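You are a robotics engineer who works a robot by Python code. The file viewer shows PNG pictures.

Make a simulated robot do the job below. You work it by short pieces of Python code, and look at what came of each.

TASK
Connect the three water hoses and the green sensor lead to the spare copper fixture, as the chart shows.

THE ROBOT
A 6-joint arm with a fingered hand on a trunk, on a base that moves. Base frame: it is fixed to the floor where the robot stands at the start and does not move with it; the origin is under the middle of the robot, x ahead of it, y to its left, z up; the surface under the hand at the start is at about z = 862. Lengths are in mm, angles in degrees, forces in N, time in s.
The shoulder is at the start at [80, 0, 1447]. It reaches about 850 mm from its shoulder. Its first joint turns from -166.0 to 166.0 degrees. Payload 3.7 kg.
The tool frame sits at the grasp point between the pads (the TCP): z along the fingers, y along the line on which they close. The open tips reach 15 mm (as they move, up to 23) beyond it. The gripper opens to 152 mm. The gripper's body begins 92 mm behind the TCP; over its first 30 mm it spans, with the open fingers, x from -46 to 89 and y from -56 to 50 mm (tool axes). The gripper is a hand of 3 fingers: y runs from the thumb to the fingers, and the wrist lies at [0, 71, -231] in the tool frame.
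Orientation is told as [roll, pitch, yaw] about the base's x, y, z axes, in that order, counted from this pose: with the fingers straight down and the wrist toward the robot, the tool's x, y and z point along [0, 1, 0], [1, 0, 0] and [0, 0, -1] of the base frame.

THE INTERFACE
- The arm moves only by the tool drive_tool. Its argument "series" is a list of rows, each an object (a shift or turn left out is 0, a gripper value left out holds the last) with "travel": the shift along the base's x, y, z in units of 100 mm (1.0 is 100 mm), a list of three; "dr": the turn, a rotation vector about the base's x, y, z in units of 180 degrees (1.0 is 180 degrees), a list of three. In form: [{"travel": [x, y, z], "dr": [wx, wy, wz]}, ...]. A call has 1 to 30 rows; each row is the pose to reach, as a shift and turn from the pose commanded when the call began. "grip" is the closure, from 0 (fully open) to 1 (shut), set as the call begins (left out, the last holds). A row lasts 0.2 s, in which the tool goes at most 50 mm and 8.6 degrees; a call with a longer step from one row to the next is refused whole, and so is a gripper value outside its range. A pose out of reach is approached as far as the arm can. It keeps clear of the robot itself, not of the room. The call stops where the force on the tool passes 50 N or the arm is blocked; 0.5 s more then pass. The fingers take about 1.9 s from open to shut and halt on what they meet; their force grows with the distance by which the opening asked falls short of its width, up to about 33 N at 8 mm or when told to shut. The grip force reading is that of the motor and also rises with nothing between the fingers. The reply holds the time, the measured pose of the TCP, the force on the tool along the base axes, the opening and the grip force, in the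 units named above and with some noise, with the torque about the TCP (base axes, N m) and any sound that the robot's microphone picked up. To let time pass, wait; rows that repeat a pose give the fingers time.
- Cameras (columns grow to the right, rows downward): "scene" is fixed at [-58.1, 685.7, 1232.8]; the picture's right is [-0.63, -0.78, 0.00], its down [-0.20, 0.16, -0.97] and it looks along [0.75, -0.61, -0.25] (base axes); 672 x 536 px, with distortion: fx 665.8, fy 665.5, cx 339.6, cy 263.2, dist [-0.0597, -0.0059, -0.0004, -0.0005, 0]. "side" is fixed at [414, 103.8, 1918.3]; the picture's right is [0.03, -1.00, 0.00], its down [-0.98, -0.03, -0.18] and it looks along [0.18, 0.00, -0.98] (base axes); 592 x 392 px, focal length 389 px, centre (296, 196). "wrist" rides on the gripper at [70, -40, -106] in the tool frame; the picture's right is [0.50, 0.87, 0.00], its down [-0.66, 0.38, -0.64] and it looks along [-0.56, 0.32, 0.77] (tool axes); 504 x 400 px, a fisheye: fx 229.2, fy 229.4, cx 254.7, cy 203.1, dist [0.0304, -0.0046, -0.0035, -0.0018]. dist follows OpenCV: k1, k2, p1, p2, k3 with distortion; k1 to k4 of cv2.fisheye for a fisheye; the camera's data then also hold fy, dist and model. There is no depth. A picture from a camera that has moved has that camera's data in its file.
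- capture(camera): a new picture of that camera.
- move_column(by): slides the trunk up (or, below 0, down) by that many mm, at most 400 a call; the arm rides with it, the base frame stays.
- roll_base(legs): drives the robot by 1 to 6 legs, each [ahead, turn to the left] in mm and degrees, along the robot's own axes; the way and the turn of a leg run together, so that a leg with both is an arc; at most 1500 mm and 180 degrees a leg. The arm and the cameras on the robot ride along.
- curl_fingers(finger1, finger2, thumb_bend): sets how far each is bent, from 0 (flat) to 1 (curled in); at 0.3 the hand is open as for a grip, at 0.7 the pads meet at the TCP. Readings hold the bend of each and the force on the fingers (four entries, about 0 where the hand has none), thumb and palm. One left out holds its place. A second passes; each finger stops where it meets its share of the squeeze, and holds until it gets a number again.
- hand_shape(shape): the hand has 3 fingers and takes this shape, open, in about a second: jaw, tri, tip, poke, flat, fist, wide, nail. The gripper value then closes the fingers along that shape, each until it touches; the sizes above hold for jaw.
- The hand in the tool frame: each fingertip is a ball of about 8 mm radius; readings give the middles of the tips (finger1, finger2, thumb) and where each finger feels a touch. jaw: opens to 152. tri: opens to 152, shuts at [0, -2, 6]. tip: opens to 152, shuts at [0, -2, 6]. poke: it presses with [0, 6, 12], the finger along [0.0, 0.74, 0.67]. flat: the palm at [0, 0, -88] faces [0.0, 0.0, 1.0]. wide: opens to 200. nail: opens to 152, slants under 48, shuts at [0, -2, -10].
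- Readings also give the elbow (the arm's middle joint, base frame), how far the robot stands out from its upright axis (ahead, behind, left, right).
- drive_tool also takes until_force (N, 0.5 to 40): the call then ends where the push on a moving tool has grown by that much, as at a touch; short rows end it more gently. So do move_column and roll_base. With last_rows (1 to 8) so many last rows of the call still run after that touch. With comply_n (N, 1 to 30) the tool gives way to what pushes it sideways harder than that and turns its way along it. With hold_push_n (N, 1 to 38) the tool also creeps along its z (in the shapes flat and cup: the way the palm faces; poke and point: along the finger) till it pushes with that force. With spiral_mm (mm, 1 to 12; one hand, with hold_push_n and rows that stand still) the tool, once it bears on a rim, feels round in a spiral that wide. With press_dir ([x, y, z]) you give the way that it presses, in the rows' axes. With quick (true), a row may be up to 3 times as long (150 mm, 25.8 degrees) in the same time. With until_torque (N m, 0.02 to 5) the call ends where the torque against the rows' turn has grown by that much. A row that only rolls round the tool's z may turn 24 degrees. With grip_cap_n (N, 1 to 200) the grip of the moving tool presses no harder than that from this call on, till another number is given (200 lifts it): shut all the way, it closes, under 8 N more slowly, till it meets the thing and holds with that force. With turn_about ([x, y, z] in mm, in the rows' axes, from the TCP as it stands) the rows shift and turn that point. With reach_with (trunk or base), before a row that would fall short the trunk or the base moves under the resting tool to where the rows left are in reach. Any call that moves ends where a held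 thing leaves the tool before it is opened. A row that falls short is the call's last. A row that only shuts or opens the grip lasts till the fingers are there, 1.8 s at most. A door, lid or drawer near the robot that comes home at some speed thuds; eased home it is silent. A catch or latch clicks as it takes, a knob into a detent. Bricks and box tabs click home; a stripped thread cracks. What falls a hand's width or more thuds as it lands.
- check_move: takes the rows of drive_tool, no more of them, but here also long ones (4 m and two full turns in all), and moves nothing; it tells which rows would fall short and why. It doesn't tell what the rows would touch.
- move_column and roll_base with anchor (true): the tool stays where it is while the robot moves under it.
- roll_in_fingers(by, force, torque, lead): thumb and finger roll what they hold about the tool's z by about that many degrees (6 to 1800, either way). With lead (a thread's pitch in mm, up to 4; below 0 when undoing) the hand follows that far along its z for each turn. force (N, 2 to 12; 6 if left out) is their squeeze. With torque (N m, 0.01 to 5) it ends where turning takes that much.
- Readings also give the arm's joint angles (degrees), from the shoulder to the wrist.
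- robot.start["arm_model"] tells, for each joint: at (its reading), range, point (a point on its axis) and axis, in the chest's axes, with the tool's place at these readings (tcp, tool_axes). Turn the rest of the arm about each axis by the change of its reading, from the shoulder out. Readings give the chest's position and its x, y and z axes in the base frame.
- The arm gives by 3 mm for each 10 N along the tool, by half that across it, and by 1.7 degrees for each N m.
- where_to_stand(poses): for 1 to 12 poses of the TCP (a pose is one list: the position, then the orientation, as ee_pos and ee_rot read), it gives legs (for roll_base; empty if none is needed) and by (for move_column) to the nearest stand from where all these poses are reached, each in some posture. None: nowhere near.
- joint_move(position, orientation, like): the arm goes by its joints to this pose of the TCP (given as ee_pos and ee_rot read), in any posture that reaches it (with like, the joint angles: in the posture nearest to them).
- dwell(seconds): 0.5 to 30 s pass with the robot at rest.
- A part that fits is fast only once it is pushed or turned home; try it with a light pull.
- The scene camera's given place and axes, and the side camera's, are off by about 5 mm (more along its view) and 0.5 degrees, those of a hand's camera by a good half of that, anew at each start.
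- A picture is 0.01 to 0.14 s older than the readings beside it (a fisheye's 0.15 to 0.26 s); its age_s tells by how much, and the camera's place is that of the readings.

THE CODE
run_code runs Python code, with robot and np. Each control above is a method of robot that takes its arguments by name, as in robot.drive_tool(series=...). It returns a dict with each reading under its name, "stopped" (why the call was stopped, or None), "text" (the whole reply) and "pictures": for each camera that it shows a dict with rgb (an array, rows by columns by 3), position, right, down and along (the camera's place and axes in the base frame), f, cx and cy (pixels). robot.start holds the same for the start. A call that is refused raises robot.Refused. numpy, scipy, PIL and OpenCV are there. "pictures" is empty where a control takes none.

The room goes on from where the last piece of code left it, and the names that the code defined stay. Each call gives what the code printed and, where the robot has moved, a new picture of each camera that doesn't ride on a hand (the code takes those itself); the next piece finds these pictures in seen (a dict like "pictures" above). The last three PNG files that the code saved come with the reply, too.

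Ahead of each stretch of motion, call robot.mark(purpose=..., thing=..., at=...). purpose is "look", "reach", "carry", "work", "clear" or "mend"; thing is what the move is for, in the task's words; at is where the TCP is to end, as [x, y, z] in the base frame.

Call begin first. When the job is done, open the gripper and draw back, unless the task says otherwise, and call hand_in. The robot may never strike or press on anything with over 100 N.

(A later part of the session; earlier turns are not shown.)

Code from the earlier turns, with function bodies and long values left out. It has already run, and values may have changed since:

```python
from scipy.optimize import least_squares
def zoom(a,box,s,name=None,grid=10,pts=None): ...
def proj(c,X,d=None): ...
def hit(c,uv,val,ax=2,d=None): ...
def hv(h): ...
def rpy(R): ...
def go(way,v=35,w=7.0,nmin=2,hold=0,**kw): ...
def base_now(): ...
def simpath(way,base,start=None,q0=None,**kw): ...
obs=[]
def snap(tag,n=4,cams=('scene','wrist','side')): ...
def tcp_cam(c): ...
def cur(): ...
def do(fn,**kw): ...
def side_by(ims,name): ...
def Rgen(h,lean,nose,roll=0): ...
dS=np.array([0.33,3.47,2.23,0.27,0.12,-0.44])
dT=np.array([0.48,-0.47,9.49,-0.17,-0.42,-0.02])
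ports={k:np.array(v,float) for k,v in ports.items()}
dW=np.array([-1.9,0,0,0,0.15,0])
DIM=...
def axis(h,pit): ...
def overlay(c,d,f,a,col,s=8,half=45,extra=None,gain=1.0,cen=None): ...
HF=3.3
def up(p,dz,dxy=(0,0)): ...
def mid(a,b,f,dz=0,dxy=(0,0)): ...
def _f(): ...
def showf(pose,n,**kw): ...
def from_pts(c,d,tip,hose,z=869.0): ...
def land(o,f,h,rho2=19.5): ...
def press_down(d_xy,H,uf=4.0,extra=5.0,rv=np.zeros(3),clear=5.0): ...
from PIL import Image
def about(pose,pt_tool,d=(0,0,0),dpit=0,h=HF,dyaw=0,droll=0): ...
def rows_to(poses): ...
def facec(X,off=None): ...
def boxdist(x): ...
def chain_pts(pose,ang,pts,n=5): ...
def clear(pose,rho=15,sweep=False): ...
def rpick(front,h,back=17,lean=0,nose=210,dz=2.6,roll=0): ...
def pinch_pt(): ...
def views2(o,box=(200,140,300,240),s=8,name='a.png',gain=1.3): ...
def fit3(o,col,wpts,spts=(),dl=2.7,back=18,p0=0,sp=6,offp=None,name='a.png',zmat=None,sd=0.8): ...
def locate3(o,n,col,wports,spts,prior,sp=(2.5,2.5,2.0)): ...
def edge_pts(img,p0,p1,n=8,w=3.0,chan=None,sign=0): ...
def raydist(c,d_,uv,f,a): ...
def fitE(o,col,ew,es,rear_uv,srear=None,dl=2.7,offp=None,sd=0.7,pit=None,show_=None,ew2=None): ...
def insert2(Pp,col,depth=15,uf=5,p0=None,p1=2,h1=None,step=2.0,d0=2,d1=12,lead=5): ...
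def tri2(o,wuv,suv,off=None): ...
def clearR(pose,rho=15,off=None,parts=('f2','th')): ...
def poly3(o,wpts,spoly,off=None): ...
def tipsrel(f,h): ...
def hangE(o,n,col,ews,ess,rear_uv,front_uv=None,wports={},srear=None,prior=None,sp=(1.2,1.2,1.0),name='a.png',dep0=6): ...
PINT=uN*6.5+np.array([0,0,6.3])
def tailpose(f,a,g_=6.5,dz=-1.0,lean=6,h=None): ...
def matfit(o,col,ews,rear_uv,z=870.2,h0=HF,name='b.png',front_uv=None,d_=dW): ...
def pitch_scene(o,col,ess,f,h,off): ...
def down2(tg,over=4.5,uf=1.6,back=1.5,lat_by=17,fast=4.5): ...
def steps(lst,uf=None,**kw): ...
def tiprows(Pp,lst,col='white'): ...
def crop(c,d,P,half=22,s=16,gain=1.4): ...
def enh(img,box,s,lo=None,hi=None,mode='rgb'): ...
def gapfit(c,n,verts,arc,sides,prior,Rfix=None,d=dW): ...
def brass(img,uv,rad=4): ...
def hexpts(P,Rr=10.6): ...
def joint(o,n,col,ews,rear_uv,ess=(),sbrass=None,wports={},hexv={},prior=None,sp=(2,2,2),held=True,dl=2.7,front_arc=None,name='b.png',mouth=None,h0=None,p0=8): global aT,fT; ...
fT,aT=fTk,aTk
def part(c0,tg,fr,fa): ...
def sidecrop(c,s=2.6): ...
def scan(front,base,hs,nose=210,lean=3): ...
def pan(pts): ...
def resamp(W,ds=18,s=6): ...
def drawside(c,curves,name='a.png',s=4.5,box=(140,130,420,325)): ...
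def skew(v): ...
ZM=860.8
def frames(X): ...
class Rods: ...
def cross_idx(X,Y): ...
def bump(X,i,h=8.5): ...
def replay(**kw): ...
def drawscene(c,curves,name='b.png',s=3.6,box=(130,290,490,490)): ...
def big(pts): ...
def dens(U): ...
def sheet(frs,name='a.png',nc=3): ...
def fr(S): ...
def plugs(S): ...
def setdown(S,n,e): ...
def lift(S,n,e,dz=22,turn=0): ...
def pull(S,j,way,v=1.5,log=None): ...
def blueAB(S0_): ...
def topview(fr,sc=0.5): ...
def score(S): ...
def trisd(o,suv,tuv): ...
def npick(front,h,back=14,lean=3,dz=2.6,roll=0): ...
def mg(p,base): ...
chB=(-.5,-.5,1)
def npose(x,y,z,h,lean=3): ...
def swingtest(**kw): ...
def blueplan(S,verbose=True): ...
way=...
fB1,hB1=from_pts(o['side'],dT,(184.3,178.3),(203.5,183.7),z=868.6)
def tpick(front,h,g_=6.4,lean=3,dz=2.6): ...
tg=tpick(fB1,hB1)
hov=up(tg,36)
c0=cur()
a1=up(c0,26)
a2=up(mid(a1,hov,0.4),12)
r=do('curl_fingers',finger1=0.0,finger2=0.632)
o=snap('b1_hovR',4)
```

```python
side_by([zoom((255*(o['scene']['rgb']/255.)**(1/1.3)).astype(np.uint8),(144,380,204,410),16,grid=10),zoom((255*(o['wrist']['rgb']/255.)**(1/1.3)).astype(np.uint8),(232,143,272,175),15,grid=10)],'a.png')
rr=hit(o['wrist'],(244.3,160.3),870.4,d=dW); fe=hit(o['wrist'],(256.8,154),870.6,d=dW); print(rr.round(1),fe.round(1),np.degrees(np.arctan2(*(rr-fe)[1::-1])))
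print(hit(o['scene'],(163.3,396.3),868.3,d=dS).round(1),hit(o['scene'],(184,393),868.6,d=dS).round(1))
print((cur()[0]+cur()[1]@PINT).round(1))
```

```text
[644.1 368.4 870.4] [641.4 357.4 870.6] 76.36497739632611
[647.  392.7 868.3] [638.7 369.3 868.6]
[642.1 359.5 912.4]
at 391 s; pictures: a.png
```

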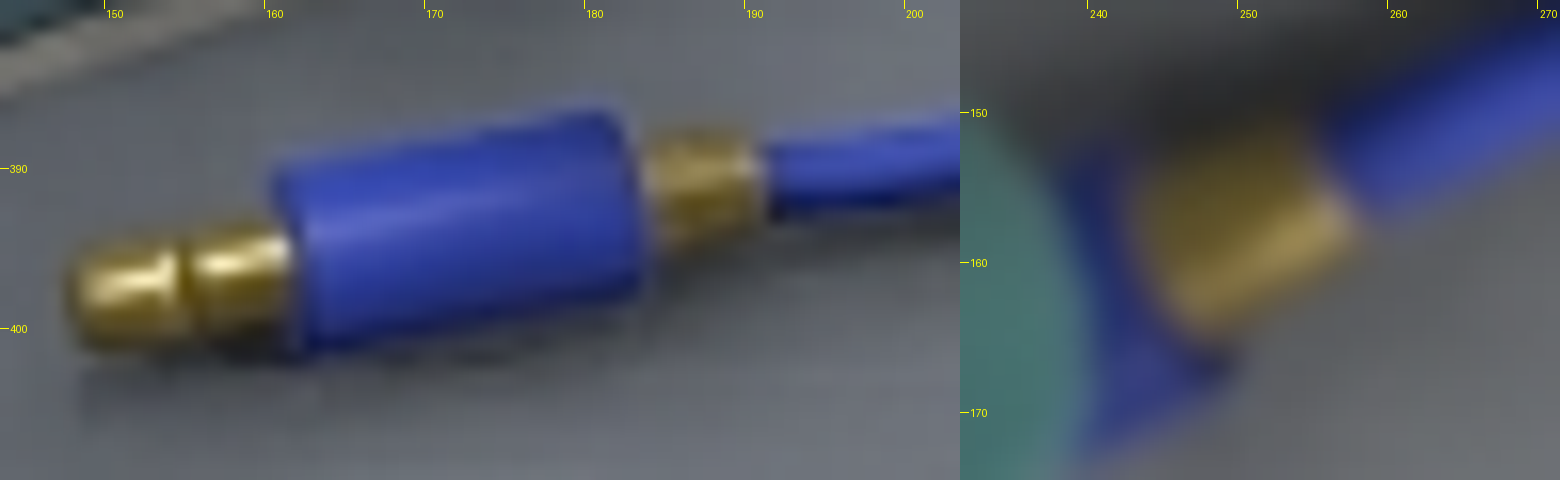

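```python
hB1=75.0; fB1=np.r_[rr[:2]+25.5*hv(hB1)[:2]+0.4*hv(hB1+90)[:2],870.2]
tg=tpick(fB1,hB1,6.2)
r=down2(tg,back=1.1,fast=5)
print(r.get('touch'))
o=snap('b1_downR',4); views2(o,(195,140,295,230),8)
tipsrel(fB1,hB1)
```

```text
stopped: None | time=394.6 ee_pos=[640.0, 359.4, 877.7] ee_rot=[-2.6, 1.7, -165.4] contact_force=[-0.4, -0.6, 0.3] moment=[-0.02, 0.0, 0.01] bend=[0.01, 0.63, 0.63] finger forces=[0.0, 0.0, 0.1, 0.0, 0.0, 0.0] fingertips=[[98.9, 57.8, -12.4], [-19.0, 10.4, 4.5], [0.5, -22.3, 5.4]] joint angles=[-10.4, 18.4, 0.0, 76.3, -21.0, -58.0, -143.8] robot x, y, heading=[216.8, 0.7, 34.7] chest position=[213.4, -0.8, 1434.4]
  >> joints allow a turn about the tool's z of: [100.0, -20.0]
  >> a touch in row 10; it went on from row 16
  tcp [640.6 357.7 878.6] [  -2.7    1.5 -164.8]
None
f1 [610.6 246.6 884.9] [-151.8    0.3   14.7]
f2 [625.6 373.5 874.7] [-25.3  18.7   4.5]
th [662.3 363.3 873.7] [-25.7 -19.3   3.5]
at 395 s; pictures: scene, side, a.png
```

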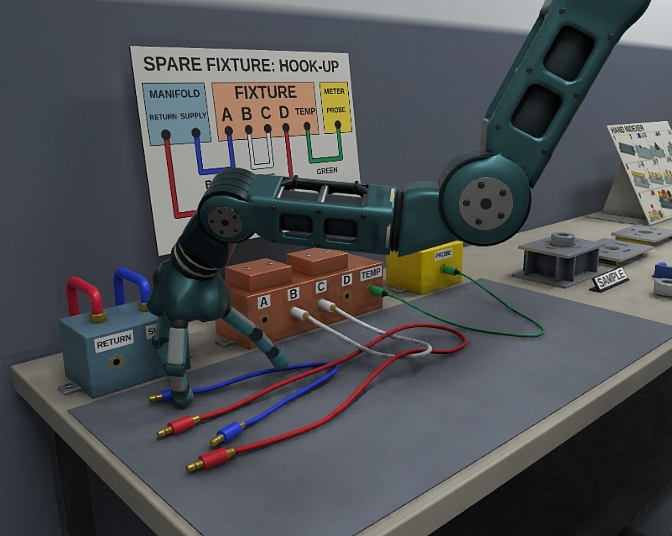

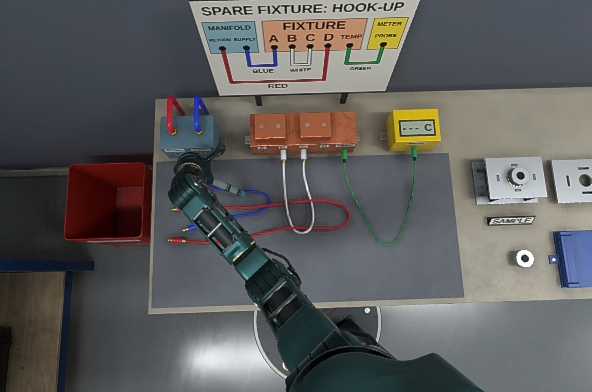

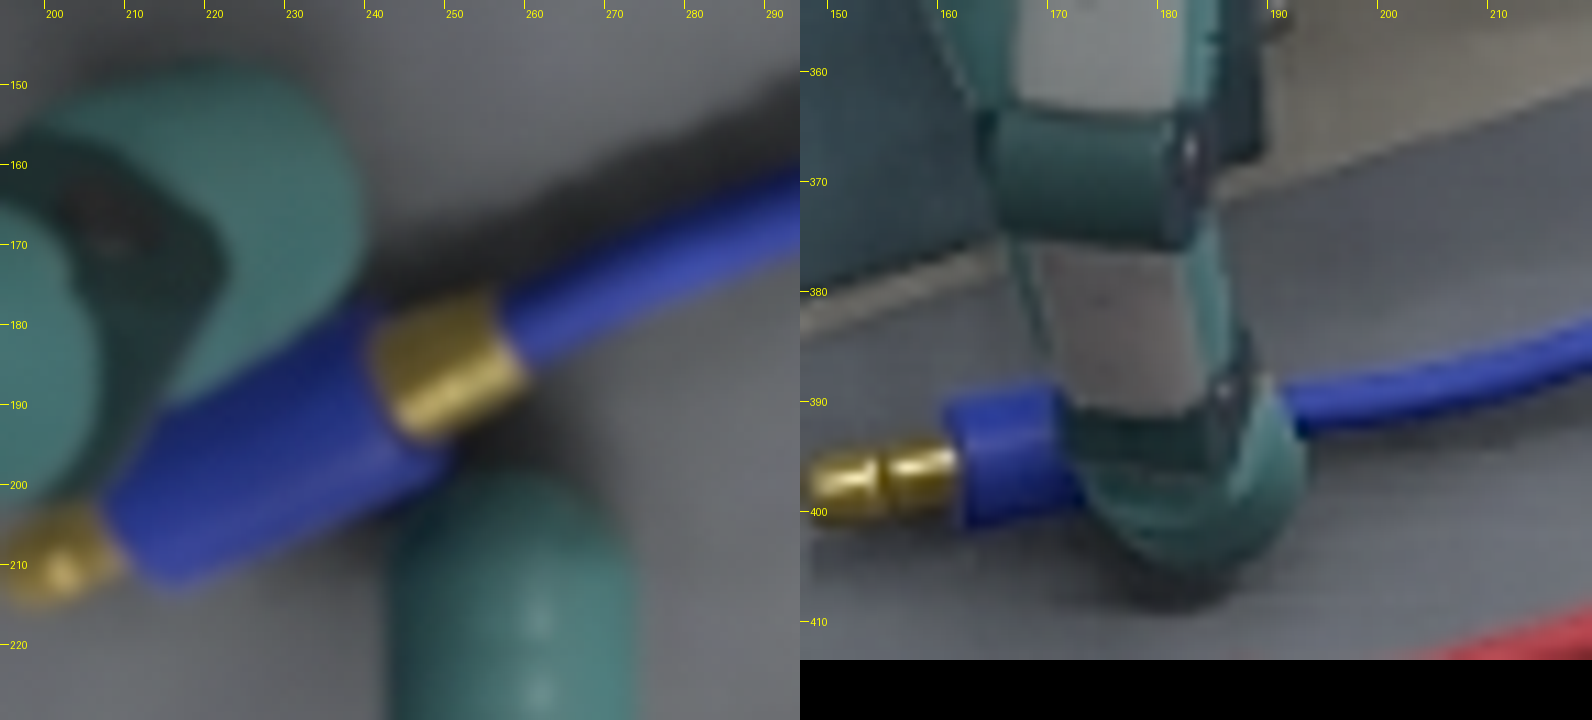

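```python
def ballz(ob,uv_bottom,fi,off=(1,1.5,-1.7)):
    Pc,Rc_=tcp_cam(ob['wrist']); c=Pc+Rc_@np.array(ob['r']['fingertips'][fi])+off
    s=least_squares(lambda z_:[proj(ob['scene'],np.r_[c[:2],z_[0]],dS)[0][1]+9.3*665/np.linalg.norm(c-ob['scene']['position'])-uv_bottom],[c[2]]); return round(s.x[0]-ZM,1), round(c[2]-ZM,1)
g_=lambda t:[x for x in obs if x['tag']==t][0]
print(ballz(o,405.3,1),ballz(g_('w1_down'),350.3,1),ballz(g_('b1_down'),449.2,2))
e1=edge_pts(o['wrist']['rgb'],(219,212.3),(246,199.3),7,2.5,chB)
f,h=matfit(o,'blue',[e1],(243.3,187.5),h0=75,name=None); e=cur()[0]+cur()[1]@PINT-(f-hv(h)*26); print('pinch rel rear face',round(e@hv(h),1),round(e@hv(h+90),1),round(e[2],1))
```

```text
(np.float64(7.7), np.float64(12.2)) (np.float64(8.9), np.float64(10.5)) (np.float64(8.9), np.float64(9.8))
front [650.6 393.8 870.2] heading 76.5 dr 0.2 rms 0.36 face coords [-64.8 261.3 -30.6]
pinch rel rear face -4.7 1.2 2.4
at 395 s; pictures: none, as the robot has not moved
```

```python
r=do('curl_fingers',finger2=0.695,thumb_bend=0.695)
print(r.get('touch'))
o=snap('b1_closedR',4); views2(o,(195,140,295,230),8)
tipsrel(f,h)
```

```text
stopped: None | time=395.9 ee_pos=[640.0, 359.3, 877.4] ee_rot=[-2.7, 1.7, -165.2] contact_force=[0.0, -0.3, 1.0] mean force=[-0.37, 0.01, 0.78] moment=[-0.02, 0.0, 0.02] bend=[0.01, 0.68, 0.67] finger forces=[0.1, 7.9, 0.0, 0.0, 6.8, 0.1] fingertips=[[98.9, 57.8, -12.4], [-10.1, 5.5, 7.3], [-0.1, -11.2, 4.8]] joint angles=[-10.4, 18.4, 0.0, 76.3, -20.9, -58.0, -143.8] robot x, y, heading=[216.8, 0.7, 34.7] chest position=[213.5, -0.7, 1434.3]
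  >> touch: [-, [-8.3, 0.1, 8.4], [-2.7, -6.8, 7.2]]
  tcp [640.4 357.6 878.3] [  -2.6    1.5 -164.8]
[None, [-8.3, 0.1, 8.4], [-2.7, -6.8, 7.2]]
f1 [610.5 246.6 884.6] [-152.5    4.6   14.4]
f2 [632.6 366.3 871.3] [-31.   11.1   1.1]
th [651.3 360.9 873.8] [-31.8  -8.3   3.6]
  touch [-29.9   5.5   0.1]
  touch [-31.5  -3.2   1.2]
at 396 s; pictures: scene, side, a.png
```

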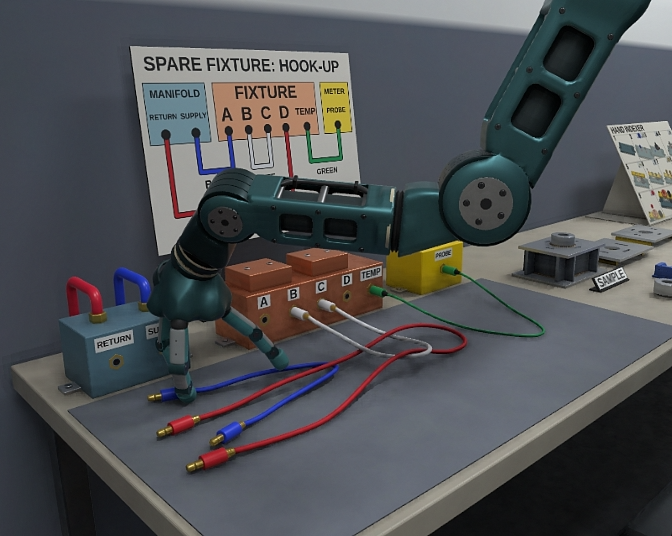

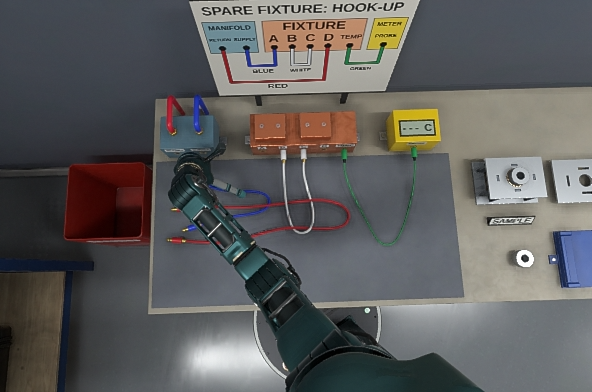

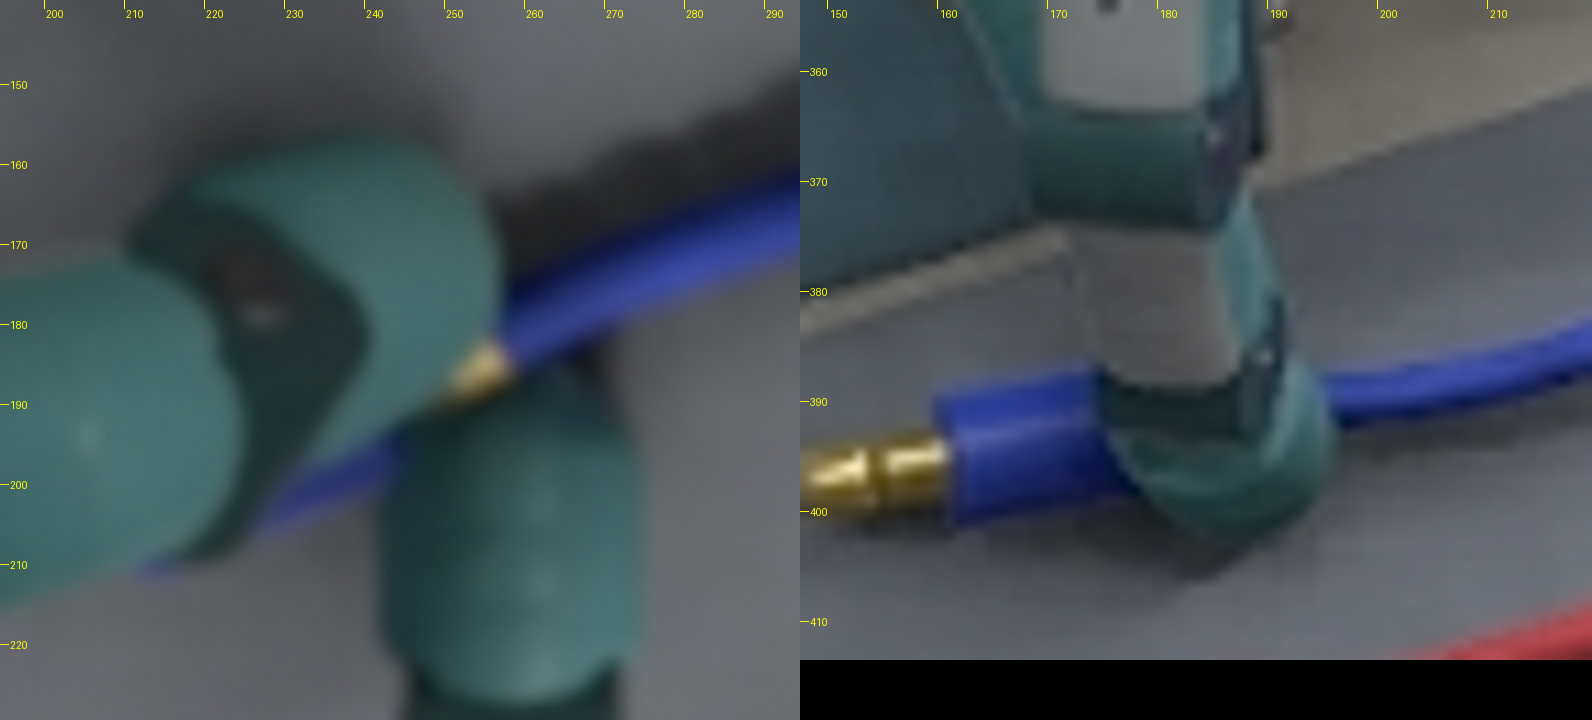

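```python
def tpose(x,y,z,h,lean=3):
    R=Rgen(h,lean,210,0); return (np.array([x,y,z],float)-R@PINT,R)
# plug in the hand at the pick (for the yaw prior)
im=o['wrist']['rgb']; ePick=edge_pts(im,(228,206),(241,200),5,2.0,chB); print(ePick.round(1)); oPick=o
print(hit(o['scene'],(161.3,395.6),868.3,d=dS).round(1), hit(obs[-2]['scene'],(162.3,395.6),868.3,d=dS).round(1))
way=[tpose(644,358,886,73),tpose(652,338,895,62),tpose(661,295,897,42),tpose(666,240,897,21),tpose(669,189,897,3.3)]
print(simpath(way,base_now(),v=16,w=5.5))
robot.mark(purpose='carry',thing="blue hose's plug to port A",at=way[-1][0].round(0).tolist())
r=go(way,v=16,w=5.5)
print(r.get('touch'))
o=snap('b1_pre',4); views2(o,(175,150,275,240),8)
Image.fromarray(o['wrist']['rgb']).resize((1008,800),Image.BICUBIC).save('b.png')
```

```text
[[228.4 206.8]
 [231.5 205.1]
 [234.7 203.5]
 [238.  202. ]
 [241.2 200.5]]
[650.3 393.8 868.3] [649.5 392.8 868.3]
([27, 30, 34, 38, 43, 41, 39, 36, 33, 30, 28, 25, 23, 21, 19], array([  3. ,  15.6,  85.6, -41.6, -95.2, -97.2]))
stopped: None | time=399.3 ee_pos=[662.4, 190.0, 902.4] ee_rot=[-2.4, 1.7, 122.9] contact_force=[0.6, -0.3, 1.0] moment=[0.04, 0.01, 0.01] bend=[0.01, 0.68, 0.67] finger forces=[0.0, 7.1, 0.0, 0.1, 6.5, 0.0] fingertips=[[98.9, 57.8, -12.4], [-10.1, 5.5, 7.3], [-0.2, -10.4, 4.2]] joint angles=[2.7, 15.9, 0.0, 85.5, -41.9, -96.1, -96.9] robot x, y, heading=[216.8, 0.7, 34.7] chest position=[213.5, -0.8, 1434.4]
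  >> touch: [-, [-8.0, 1.4, 8.4], [-3.5, -7.0, 7.3]]
  >> joints allow a turn about the tool's z of: [30.0, -70.0]
  tcp [661.6 188.3 903.9] [ -2.4   1.4 123.2]
[None, [-8.0, 1.4, 8.4], [-3.5, -7.0, 7.3]]
at 399 s; pictures: scene, side, a.png, b.png
```

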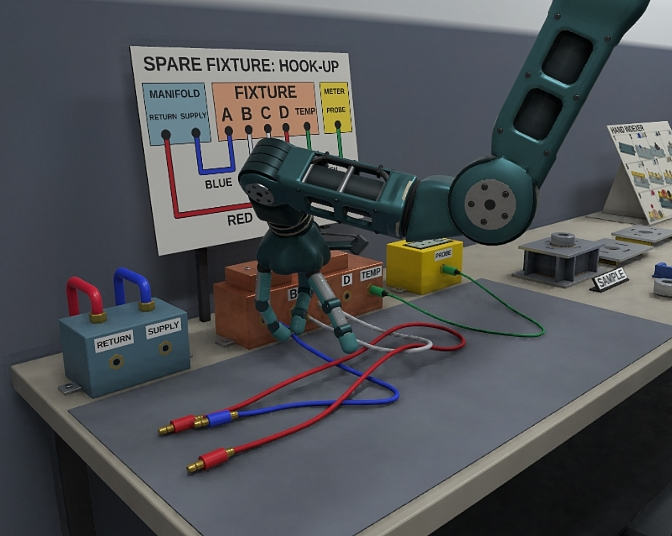

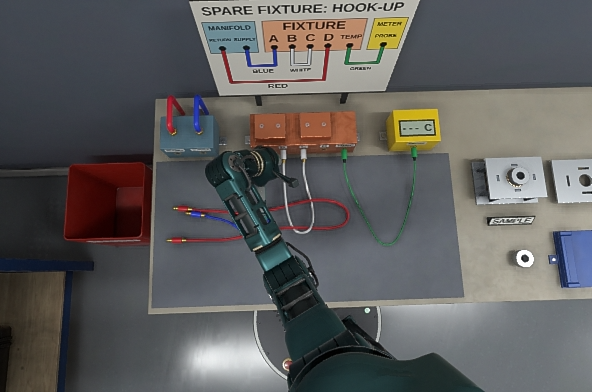

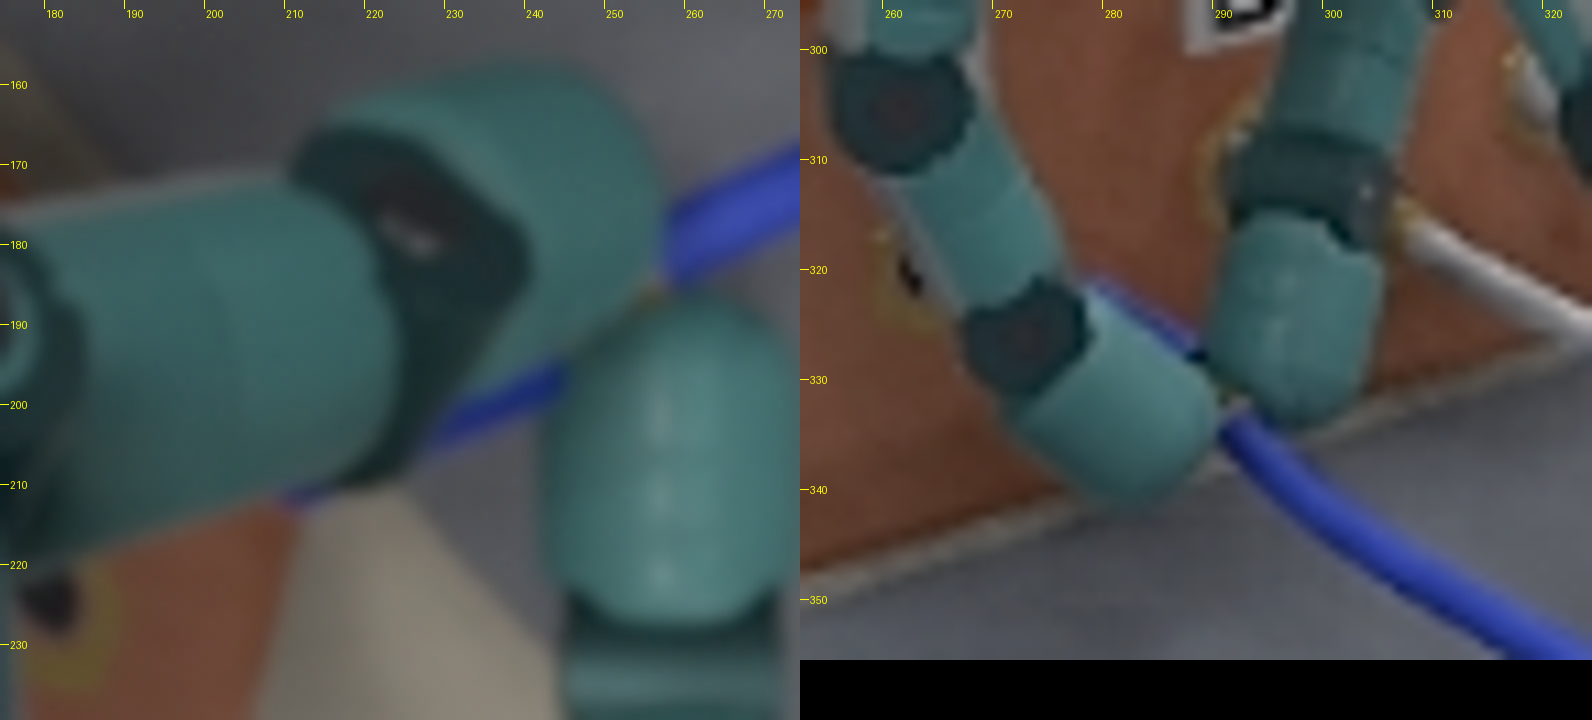

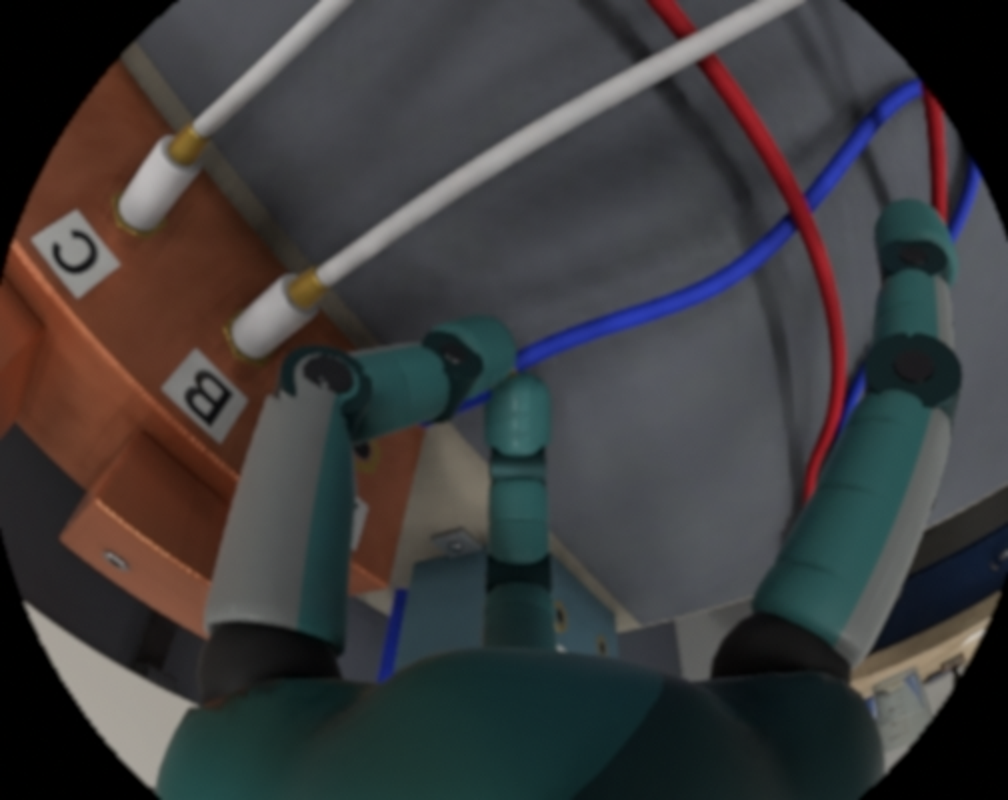

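```python
im=o['wrist']['rgb']; sc=o['scene']['rgb']
def blu(img,box,s,ch=chB,lo=-10,hi=70):
    g_=img.astype(float)@np.array(ch); I=np.repeat(np.clip((g_-lo)/(hi-lo),0,1)[...,None]*255,3,2).astype(np.uint8); return zoom(I,box,s,grid=10)
side_by([enh(im,(170,195,250,240),10,10,160),blu(im,(195,170,275,220),10)],'a.png')
side_by([enh(sc,(272,314,302,344),24,10,190),blu(sc,(272,314,302,344),24)],'b.png')
```

```text
at 399 s; pictures: a.png, b.png
```

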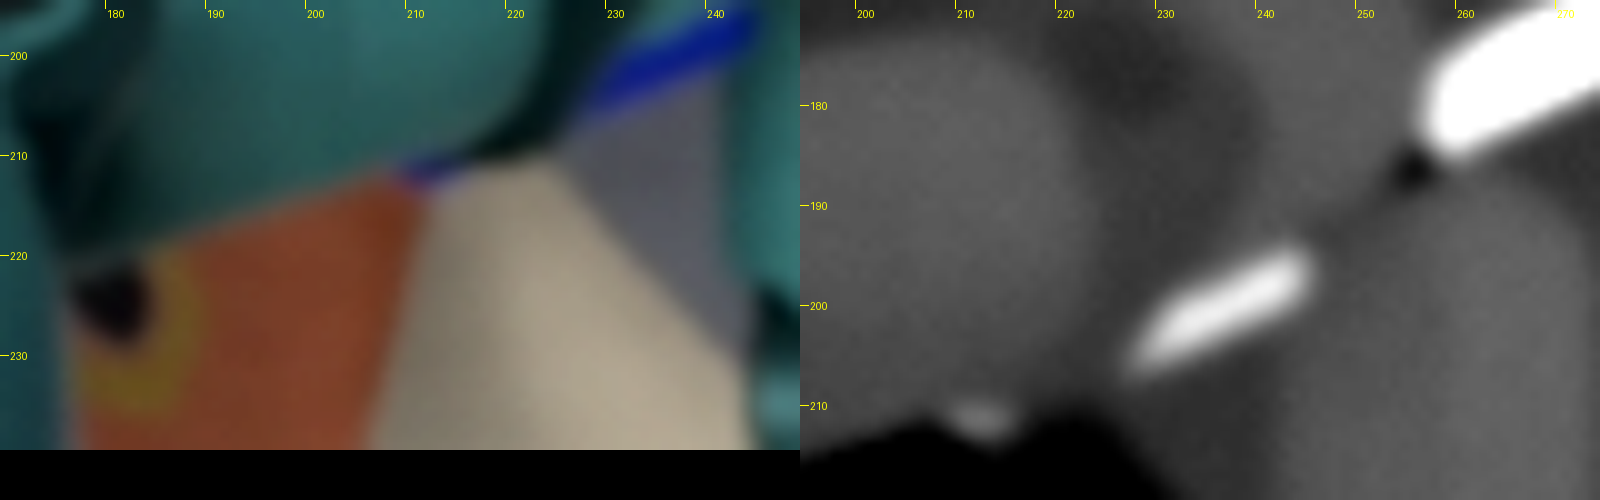

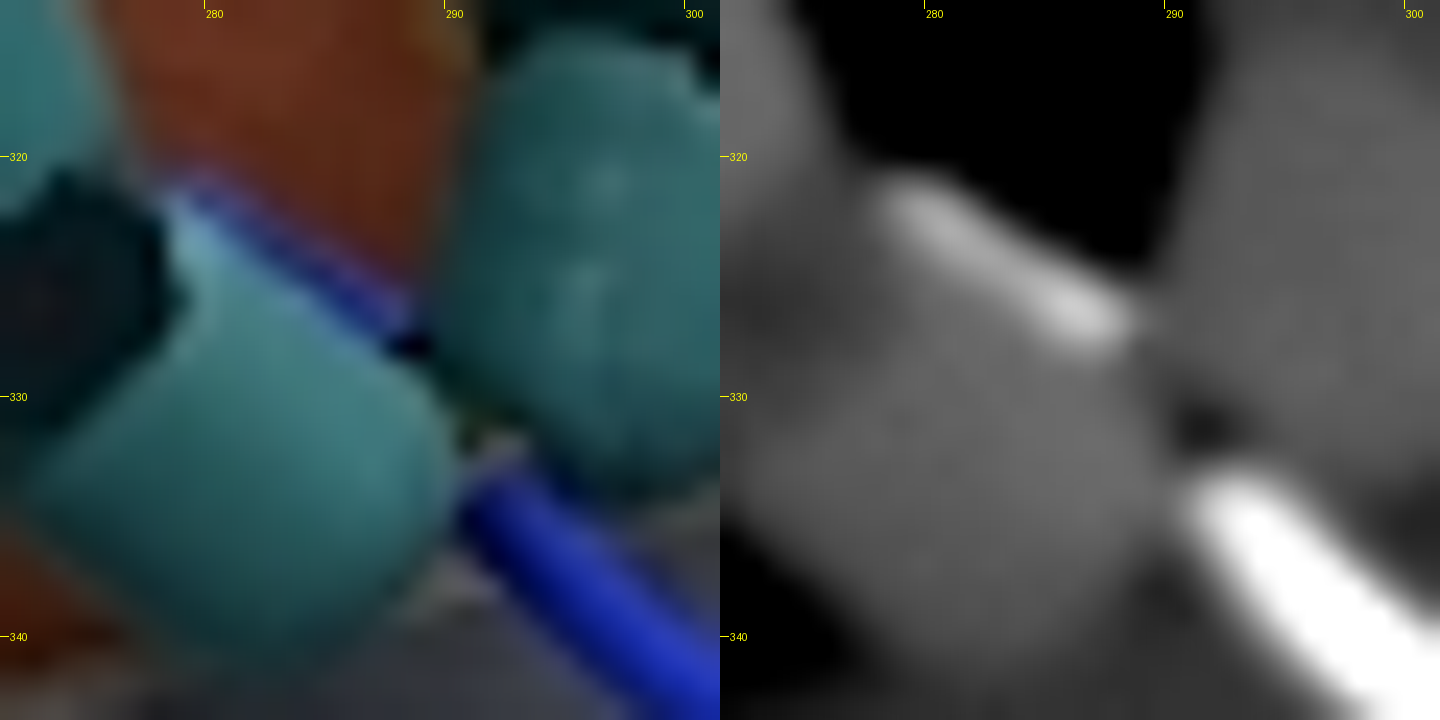

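```python
def jointT(o,n,col,ews,ess=(),wpts=(),spts=(),hose=(),wrim=(),srim=(),wports={},hexv={},prior=None,sp=(2,2,2),h0=HF,sh=6,p0=6,mouth=None,name='b.png',pinch=(32,2.0),sdr=.25):
    global fT,aT
    D=DIM[col]; c=o['wrist']; P_,R_=tcp_cam(c); prior=np.array([-1,-2.5,2.7]) if prior is None else np.array(prior,float)
    m=P_+R_@(PINT+[0,0,2.0]); tt=np.linspace(0,2*np.pi,721)
    def rimres(cam,d,cen,a,r_,u):
        l=np.cross([0,0,1.],a); l/=np.linalg.norm(l); w_=np.cross(a,l); cir=proj(cam,cen+r_*(np.cos(tt)[:,None]*l+np.sin(tt)[:,None]*w_),d); cc=proj(cam,cen,d)[0]
        k=np.argmin(np.linalg.norm(cir-u,axis=1)); tg_=cir[(k+1)%720]-cir[k-1 if k else 719]; nr=np.array([-tg_[1],tg_[0]]); nr/=np.linalg.norm(nr); nr*=np.sign(nr@(cir[k]-cc)); return (u-cir[k])@nr
    def res(q):
        d_=q[:3]; f=q[3:6]; a=axis(q[6],q[7]); off=-d_+q[8:11]
        R=[(d_-prior)/np.array(sp),q[8:11]/.6,[q[11]/sdr,(q[6]-h0)/sh,(q[7]-p0)/10]]
        if pinch: R+= [np.cross(m-f,a)/1.5,[((f-m)@a-pinch[0])/pinch[1]]]
        if mouth: R.append(np.cross(ports[n]+d_-f,a)/mouth)
        for k,(uv,sg) in wports.items(): R.append((proj(c,ports[k]+d_,dW)[0]-np.array(uv))/sg)
        for k,vs in hexv.items():
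            uv=proj(c,hexpts(ports[k]+d_),dW)
            for v in vs: R.append((uv[np.argmin(np.linalg.norm(uv-v,axis=1))]-v)/.8)
        for e in ews: R.append([(raydist(c,dW,u,f,a)-D['r']-q[11])/.2 for u in e])
        for e in hose: R.append([(raydist(c,dW,u,f,a)-3.3)/.5 for u in e])
        for e in ess: R.append([(raydist(o['scene'],dS,u,f+off,a)-D['r']+0.3)/.4 for u in e])
        for s_,uv,sg in wpts: R.append((proj(c,f-a*s_,dW)[0]-np.array(uv))/sg)
        for s_,uv,sg in spts: R.append((proj(o['scene'],f-a*s_+off,dS)[0]-np.array(uv))/sg)
        for s_,r_,uv,sg in wrim: R.append([rimres(c,dW,f-a*s_,a,r_,np.array(uv))/sg])
        for s_,r_,uv,sg in srim: R.append([rimres(o['scene'],dS,f-a*s_+off,a,r_,np.array(uv))/sg])
        return np.concatenate(R)
    s=least_squares(res,np.r_[prior,m+(pinch[0] if pinch else 32)*axis(h0,p0),h0,p0,0,0,0,0]); q=s.x; d_=q[:3]; f=q[3:6]; a=axis(q[6],q[7]); off=-d_+q[8:11]
    cov=np.linalg.inv(s.jac.T@s.jac); sd=np.sqrt(np.diag(cov))
    def tipf(q): e=q[3:6]+axis(q[6],q[7])*16-ports[n]-q[:3]; return np.array([e@hv(HF),e@hv(HF+90),e[2]])
    G=np.array([(tipf(q+1e-3*np.eye(12)[k])-tipf(q))/1e-3 for k in range(12)]).T
    P=ports[n]+d_
    print('offset',d_.round(1),'head %.1f(%.1f) pitch %.1f(%.1f)'%(q[6],sd[6],q[7],sd[7]),'bias',q[8:11].round(1),'dr %.1f rms %.2f'%(q[11],np.std(s.fun)))
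    print(' tip rel port (depth,left,up)',tipf(q).round(1),'sd',np.sqrt(np.diag(G@cov@G.T)).round(1),'| pinch behind front %.1f'%((f-m)@a),'off axis',np.round([(m-f)@np.cross([0,0,1],a),(m-f)@np.cross(a,np.cross([0,0,1],a))],1))
    fT=R_.T@(f-P_); aT=R_.T@a
    print(' rel lean %.1f nose %.1f'%(np.degrees(np.arcsin(aT[2])),np.degrees(np.arctan2(aT[1],aT[0]))%360))
    if name:
        ex=[(f-a*35.4,4.2,'cyan'),(P,4.3,'lime'),(P,9.9,'lime')]
        side_by([overlay(c,dW,f,a,col,s=8,half=50,extra=ex,gain=1.3),overlay(o['scene'],dS,f+off,a,col,s=13,half=30,gain=1.3,extra=[(e[0]+off,e[1],e[2]) for e in ex])],name)
    return f,a,P
chL=(.5,.5,0)
e1=edge_pts(im,(229,206.3),(240,201),6,2.0,chL); e1c=edge_pts(im,(229,206.3),(240,201),6,2.0,chB,)
es=edge_pts(sc,(281,321.5),(287,325.2),5,1.5,(1,0,-.5))
hs=np.vstack([edge_pts(im,(260.5,184.7),(263,183.4),2,2,chB),edge_pts(im,(259.5,174.8),(262,173.3),2,2,chB)])
print(e1.round(1),e1c.round(1),es.round(1),hs.round(1))
KW=dict(ess=[es],spts=[(35.4,(292.3,334.6),.6)],hose=[hs],wrim=[(0,7.5,(213,213),.5),(0,7.5,(210,212),.8)],wpts=[(35.4,(256.8,181),1.0)],srim=[(0,7.5,(279.3,320.7),.5)],wports={'A':((180.5,223),.8)},hexv={'A':[(184.5,236.5),(190.5,224)]})
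f,a,P1=jointT(o,'A','blue',[e1],h0=3.9,sh=6,name=None,**KW)
f,a,P1=jointT(o,'A','blue',[e1],h0=3.9,sh=1.5,**KW)
```

```text
[[228.8 205.9]
 [231.1 205.1]
 [233.3 204. ]
 [235.6 203. ]
 [237.8 202.1]
 [240.  201. ]] [[229.3 207. ]
 [231.5 205.8]
 [233.6 204.6]
 [235.8 203.5]
 [238.  202.5]
 [240.2 201.4]] [[281.1 321.3]
 [282.6 322.3]
 [284.  323.4]
 [285.5 324.4]
 [287.  325.2]] [[260.5 184.7]
 [263.  183.4]
 [259.7 175.1]
 [262.2 173.6]]
offset [-1.  -2.1  1.8] head -0.9(0.8) pitch 5.6(1.1) bias [-0.  -0.1  0. ] dr -0.1 rms 0.64
 tip rel port (depth,left,up) [-13.7  -4.5  -1.3] sd [0.7 0.6 0.7] | pinch behind front 30.4 off axis [1.3 1.2]
 rel lean -2.8 nose 214.1
offset [-0.8 -1.9  1.5] head 0.1(0.7) pitch 4.8(1.0) bias [-0.  -0.1  0.1] dr -0.2 rms 0.76
 tip rel port (depth,left,up) [-13.8  -3.9  -1.7] sd [0.7 0.6 0.7] | pinch behind front 30.4 off axis [1.4 1.1]
 rel lean -2.0 nose 213.1
at 399 s; pictures: b.png
```

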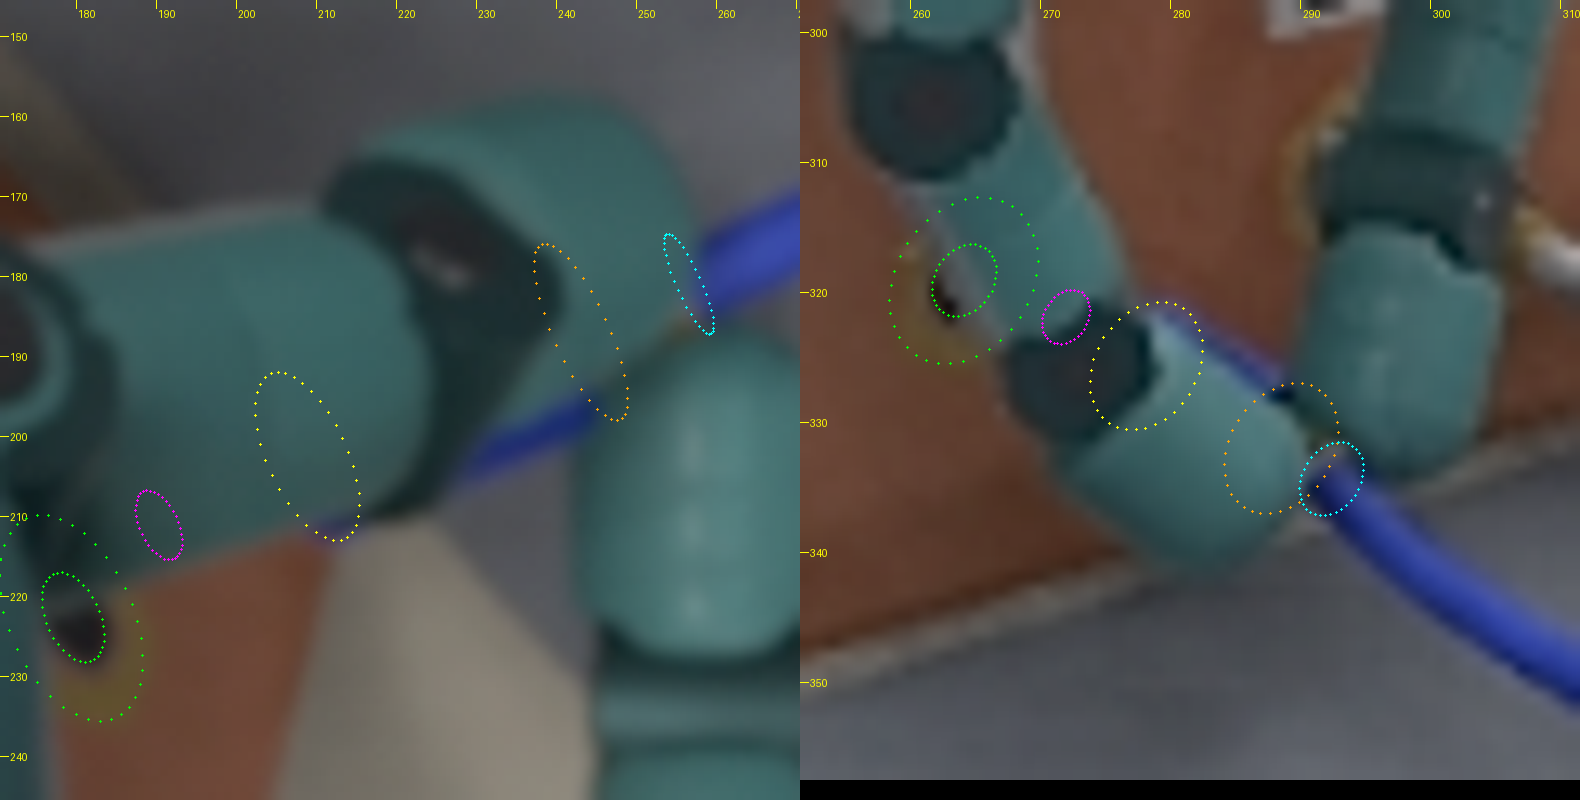

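```python
import inspect, time
o=snap('b1_pre2',n=6)
views2(o,box=(160,150,280,250),s=8)
Image.fromarray(o['scene']['rgb']).resize((1344,1072),Image.BICUBIC).save('c.png')
Image.fromarray(o['side']['rgb']).resize((1184,784),Image.BICUBIC).save('d.png')
print(cur()[0],rpy(cur()[1]))
P0_,Rc=cur(); a=Rc@aT; print('head',np.degrees(np.arctan2(a[1],a[0])),'pitch',np.degrees(np.arcsin(a[2])))
T=P0_+Rc@(fT+aT*16)-P1; print(T@hv(HF),T@hv(HF+90),T[2]); print(DIM)
```

```text
[661.6 188.3 903.9] [ -2.4   1.4 123.2]
head 0.13552174643878573 pitch 4.755006423879622
-13.835947175012926 -3.9028667934654555 -1.6613962733287053
{'green': {'r': 7.2, 'L': 26, 'n': 13.5, 'nr': 1.75}, 'white': {'r': 7.5, 'L': 26, 'n': 16, 'nr': 3.2}, 'red': {'r': 7.5, 'L': 26, 'n': 16, 'nr': 3.2}, 'blue': {'r': 7.5, 'L': 26, 'n': 16, 'nr': 3.2}}
at 399 s; pictures: a.png, c.png, d.png
```

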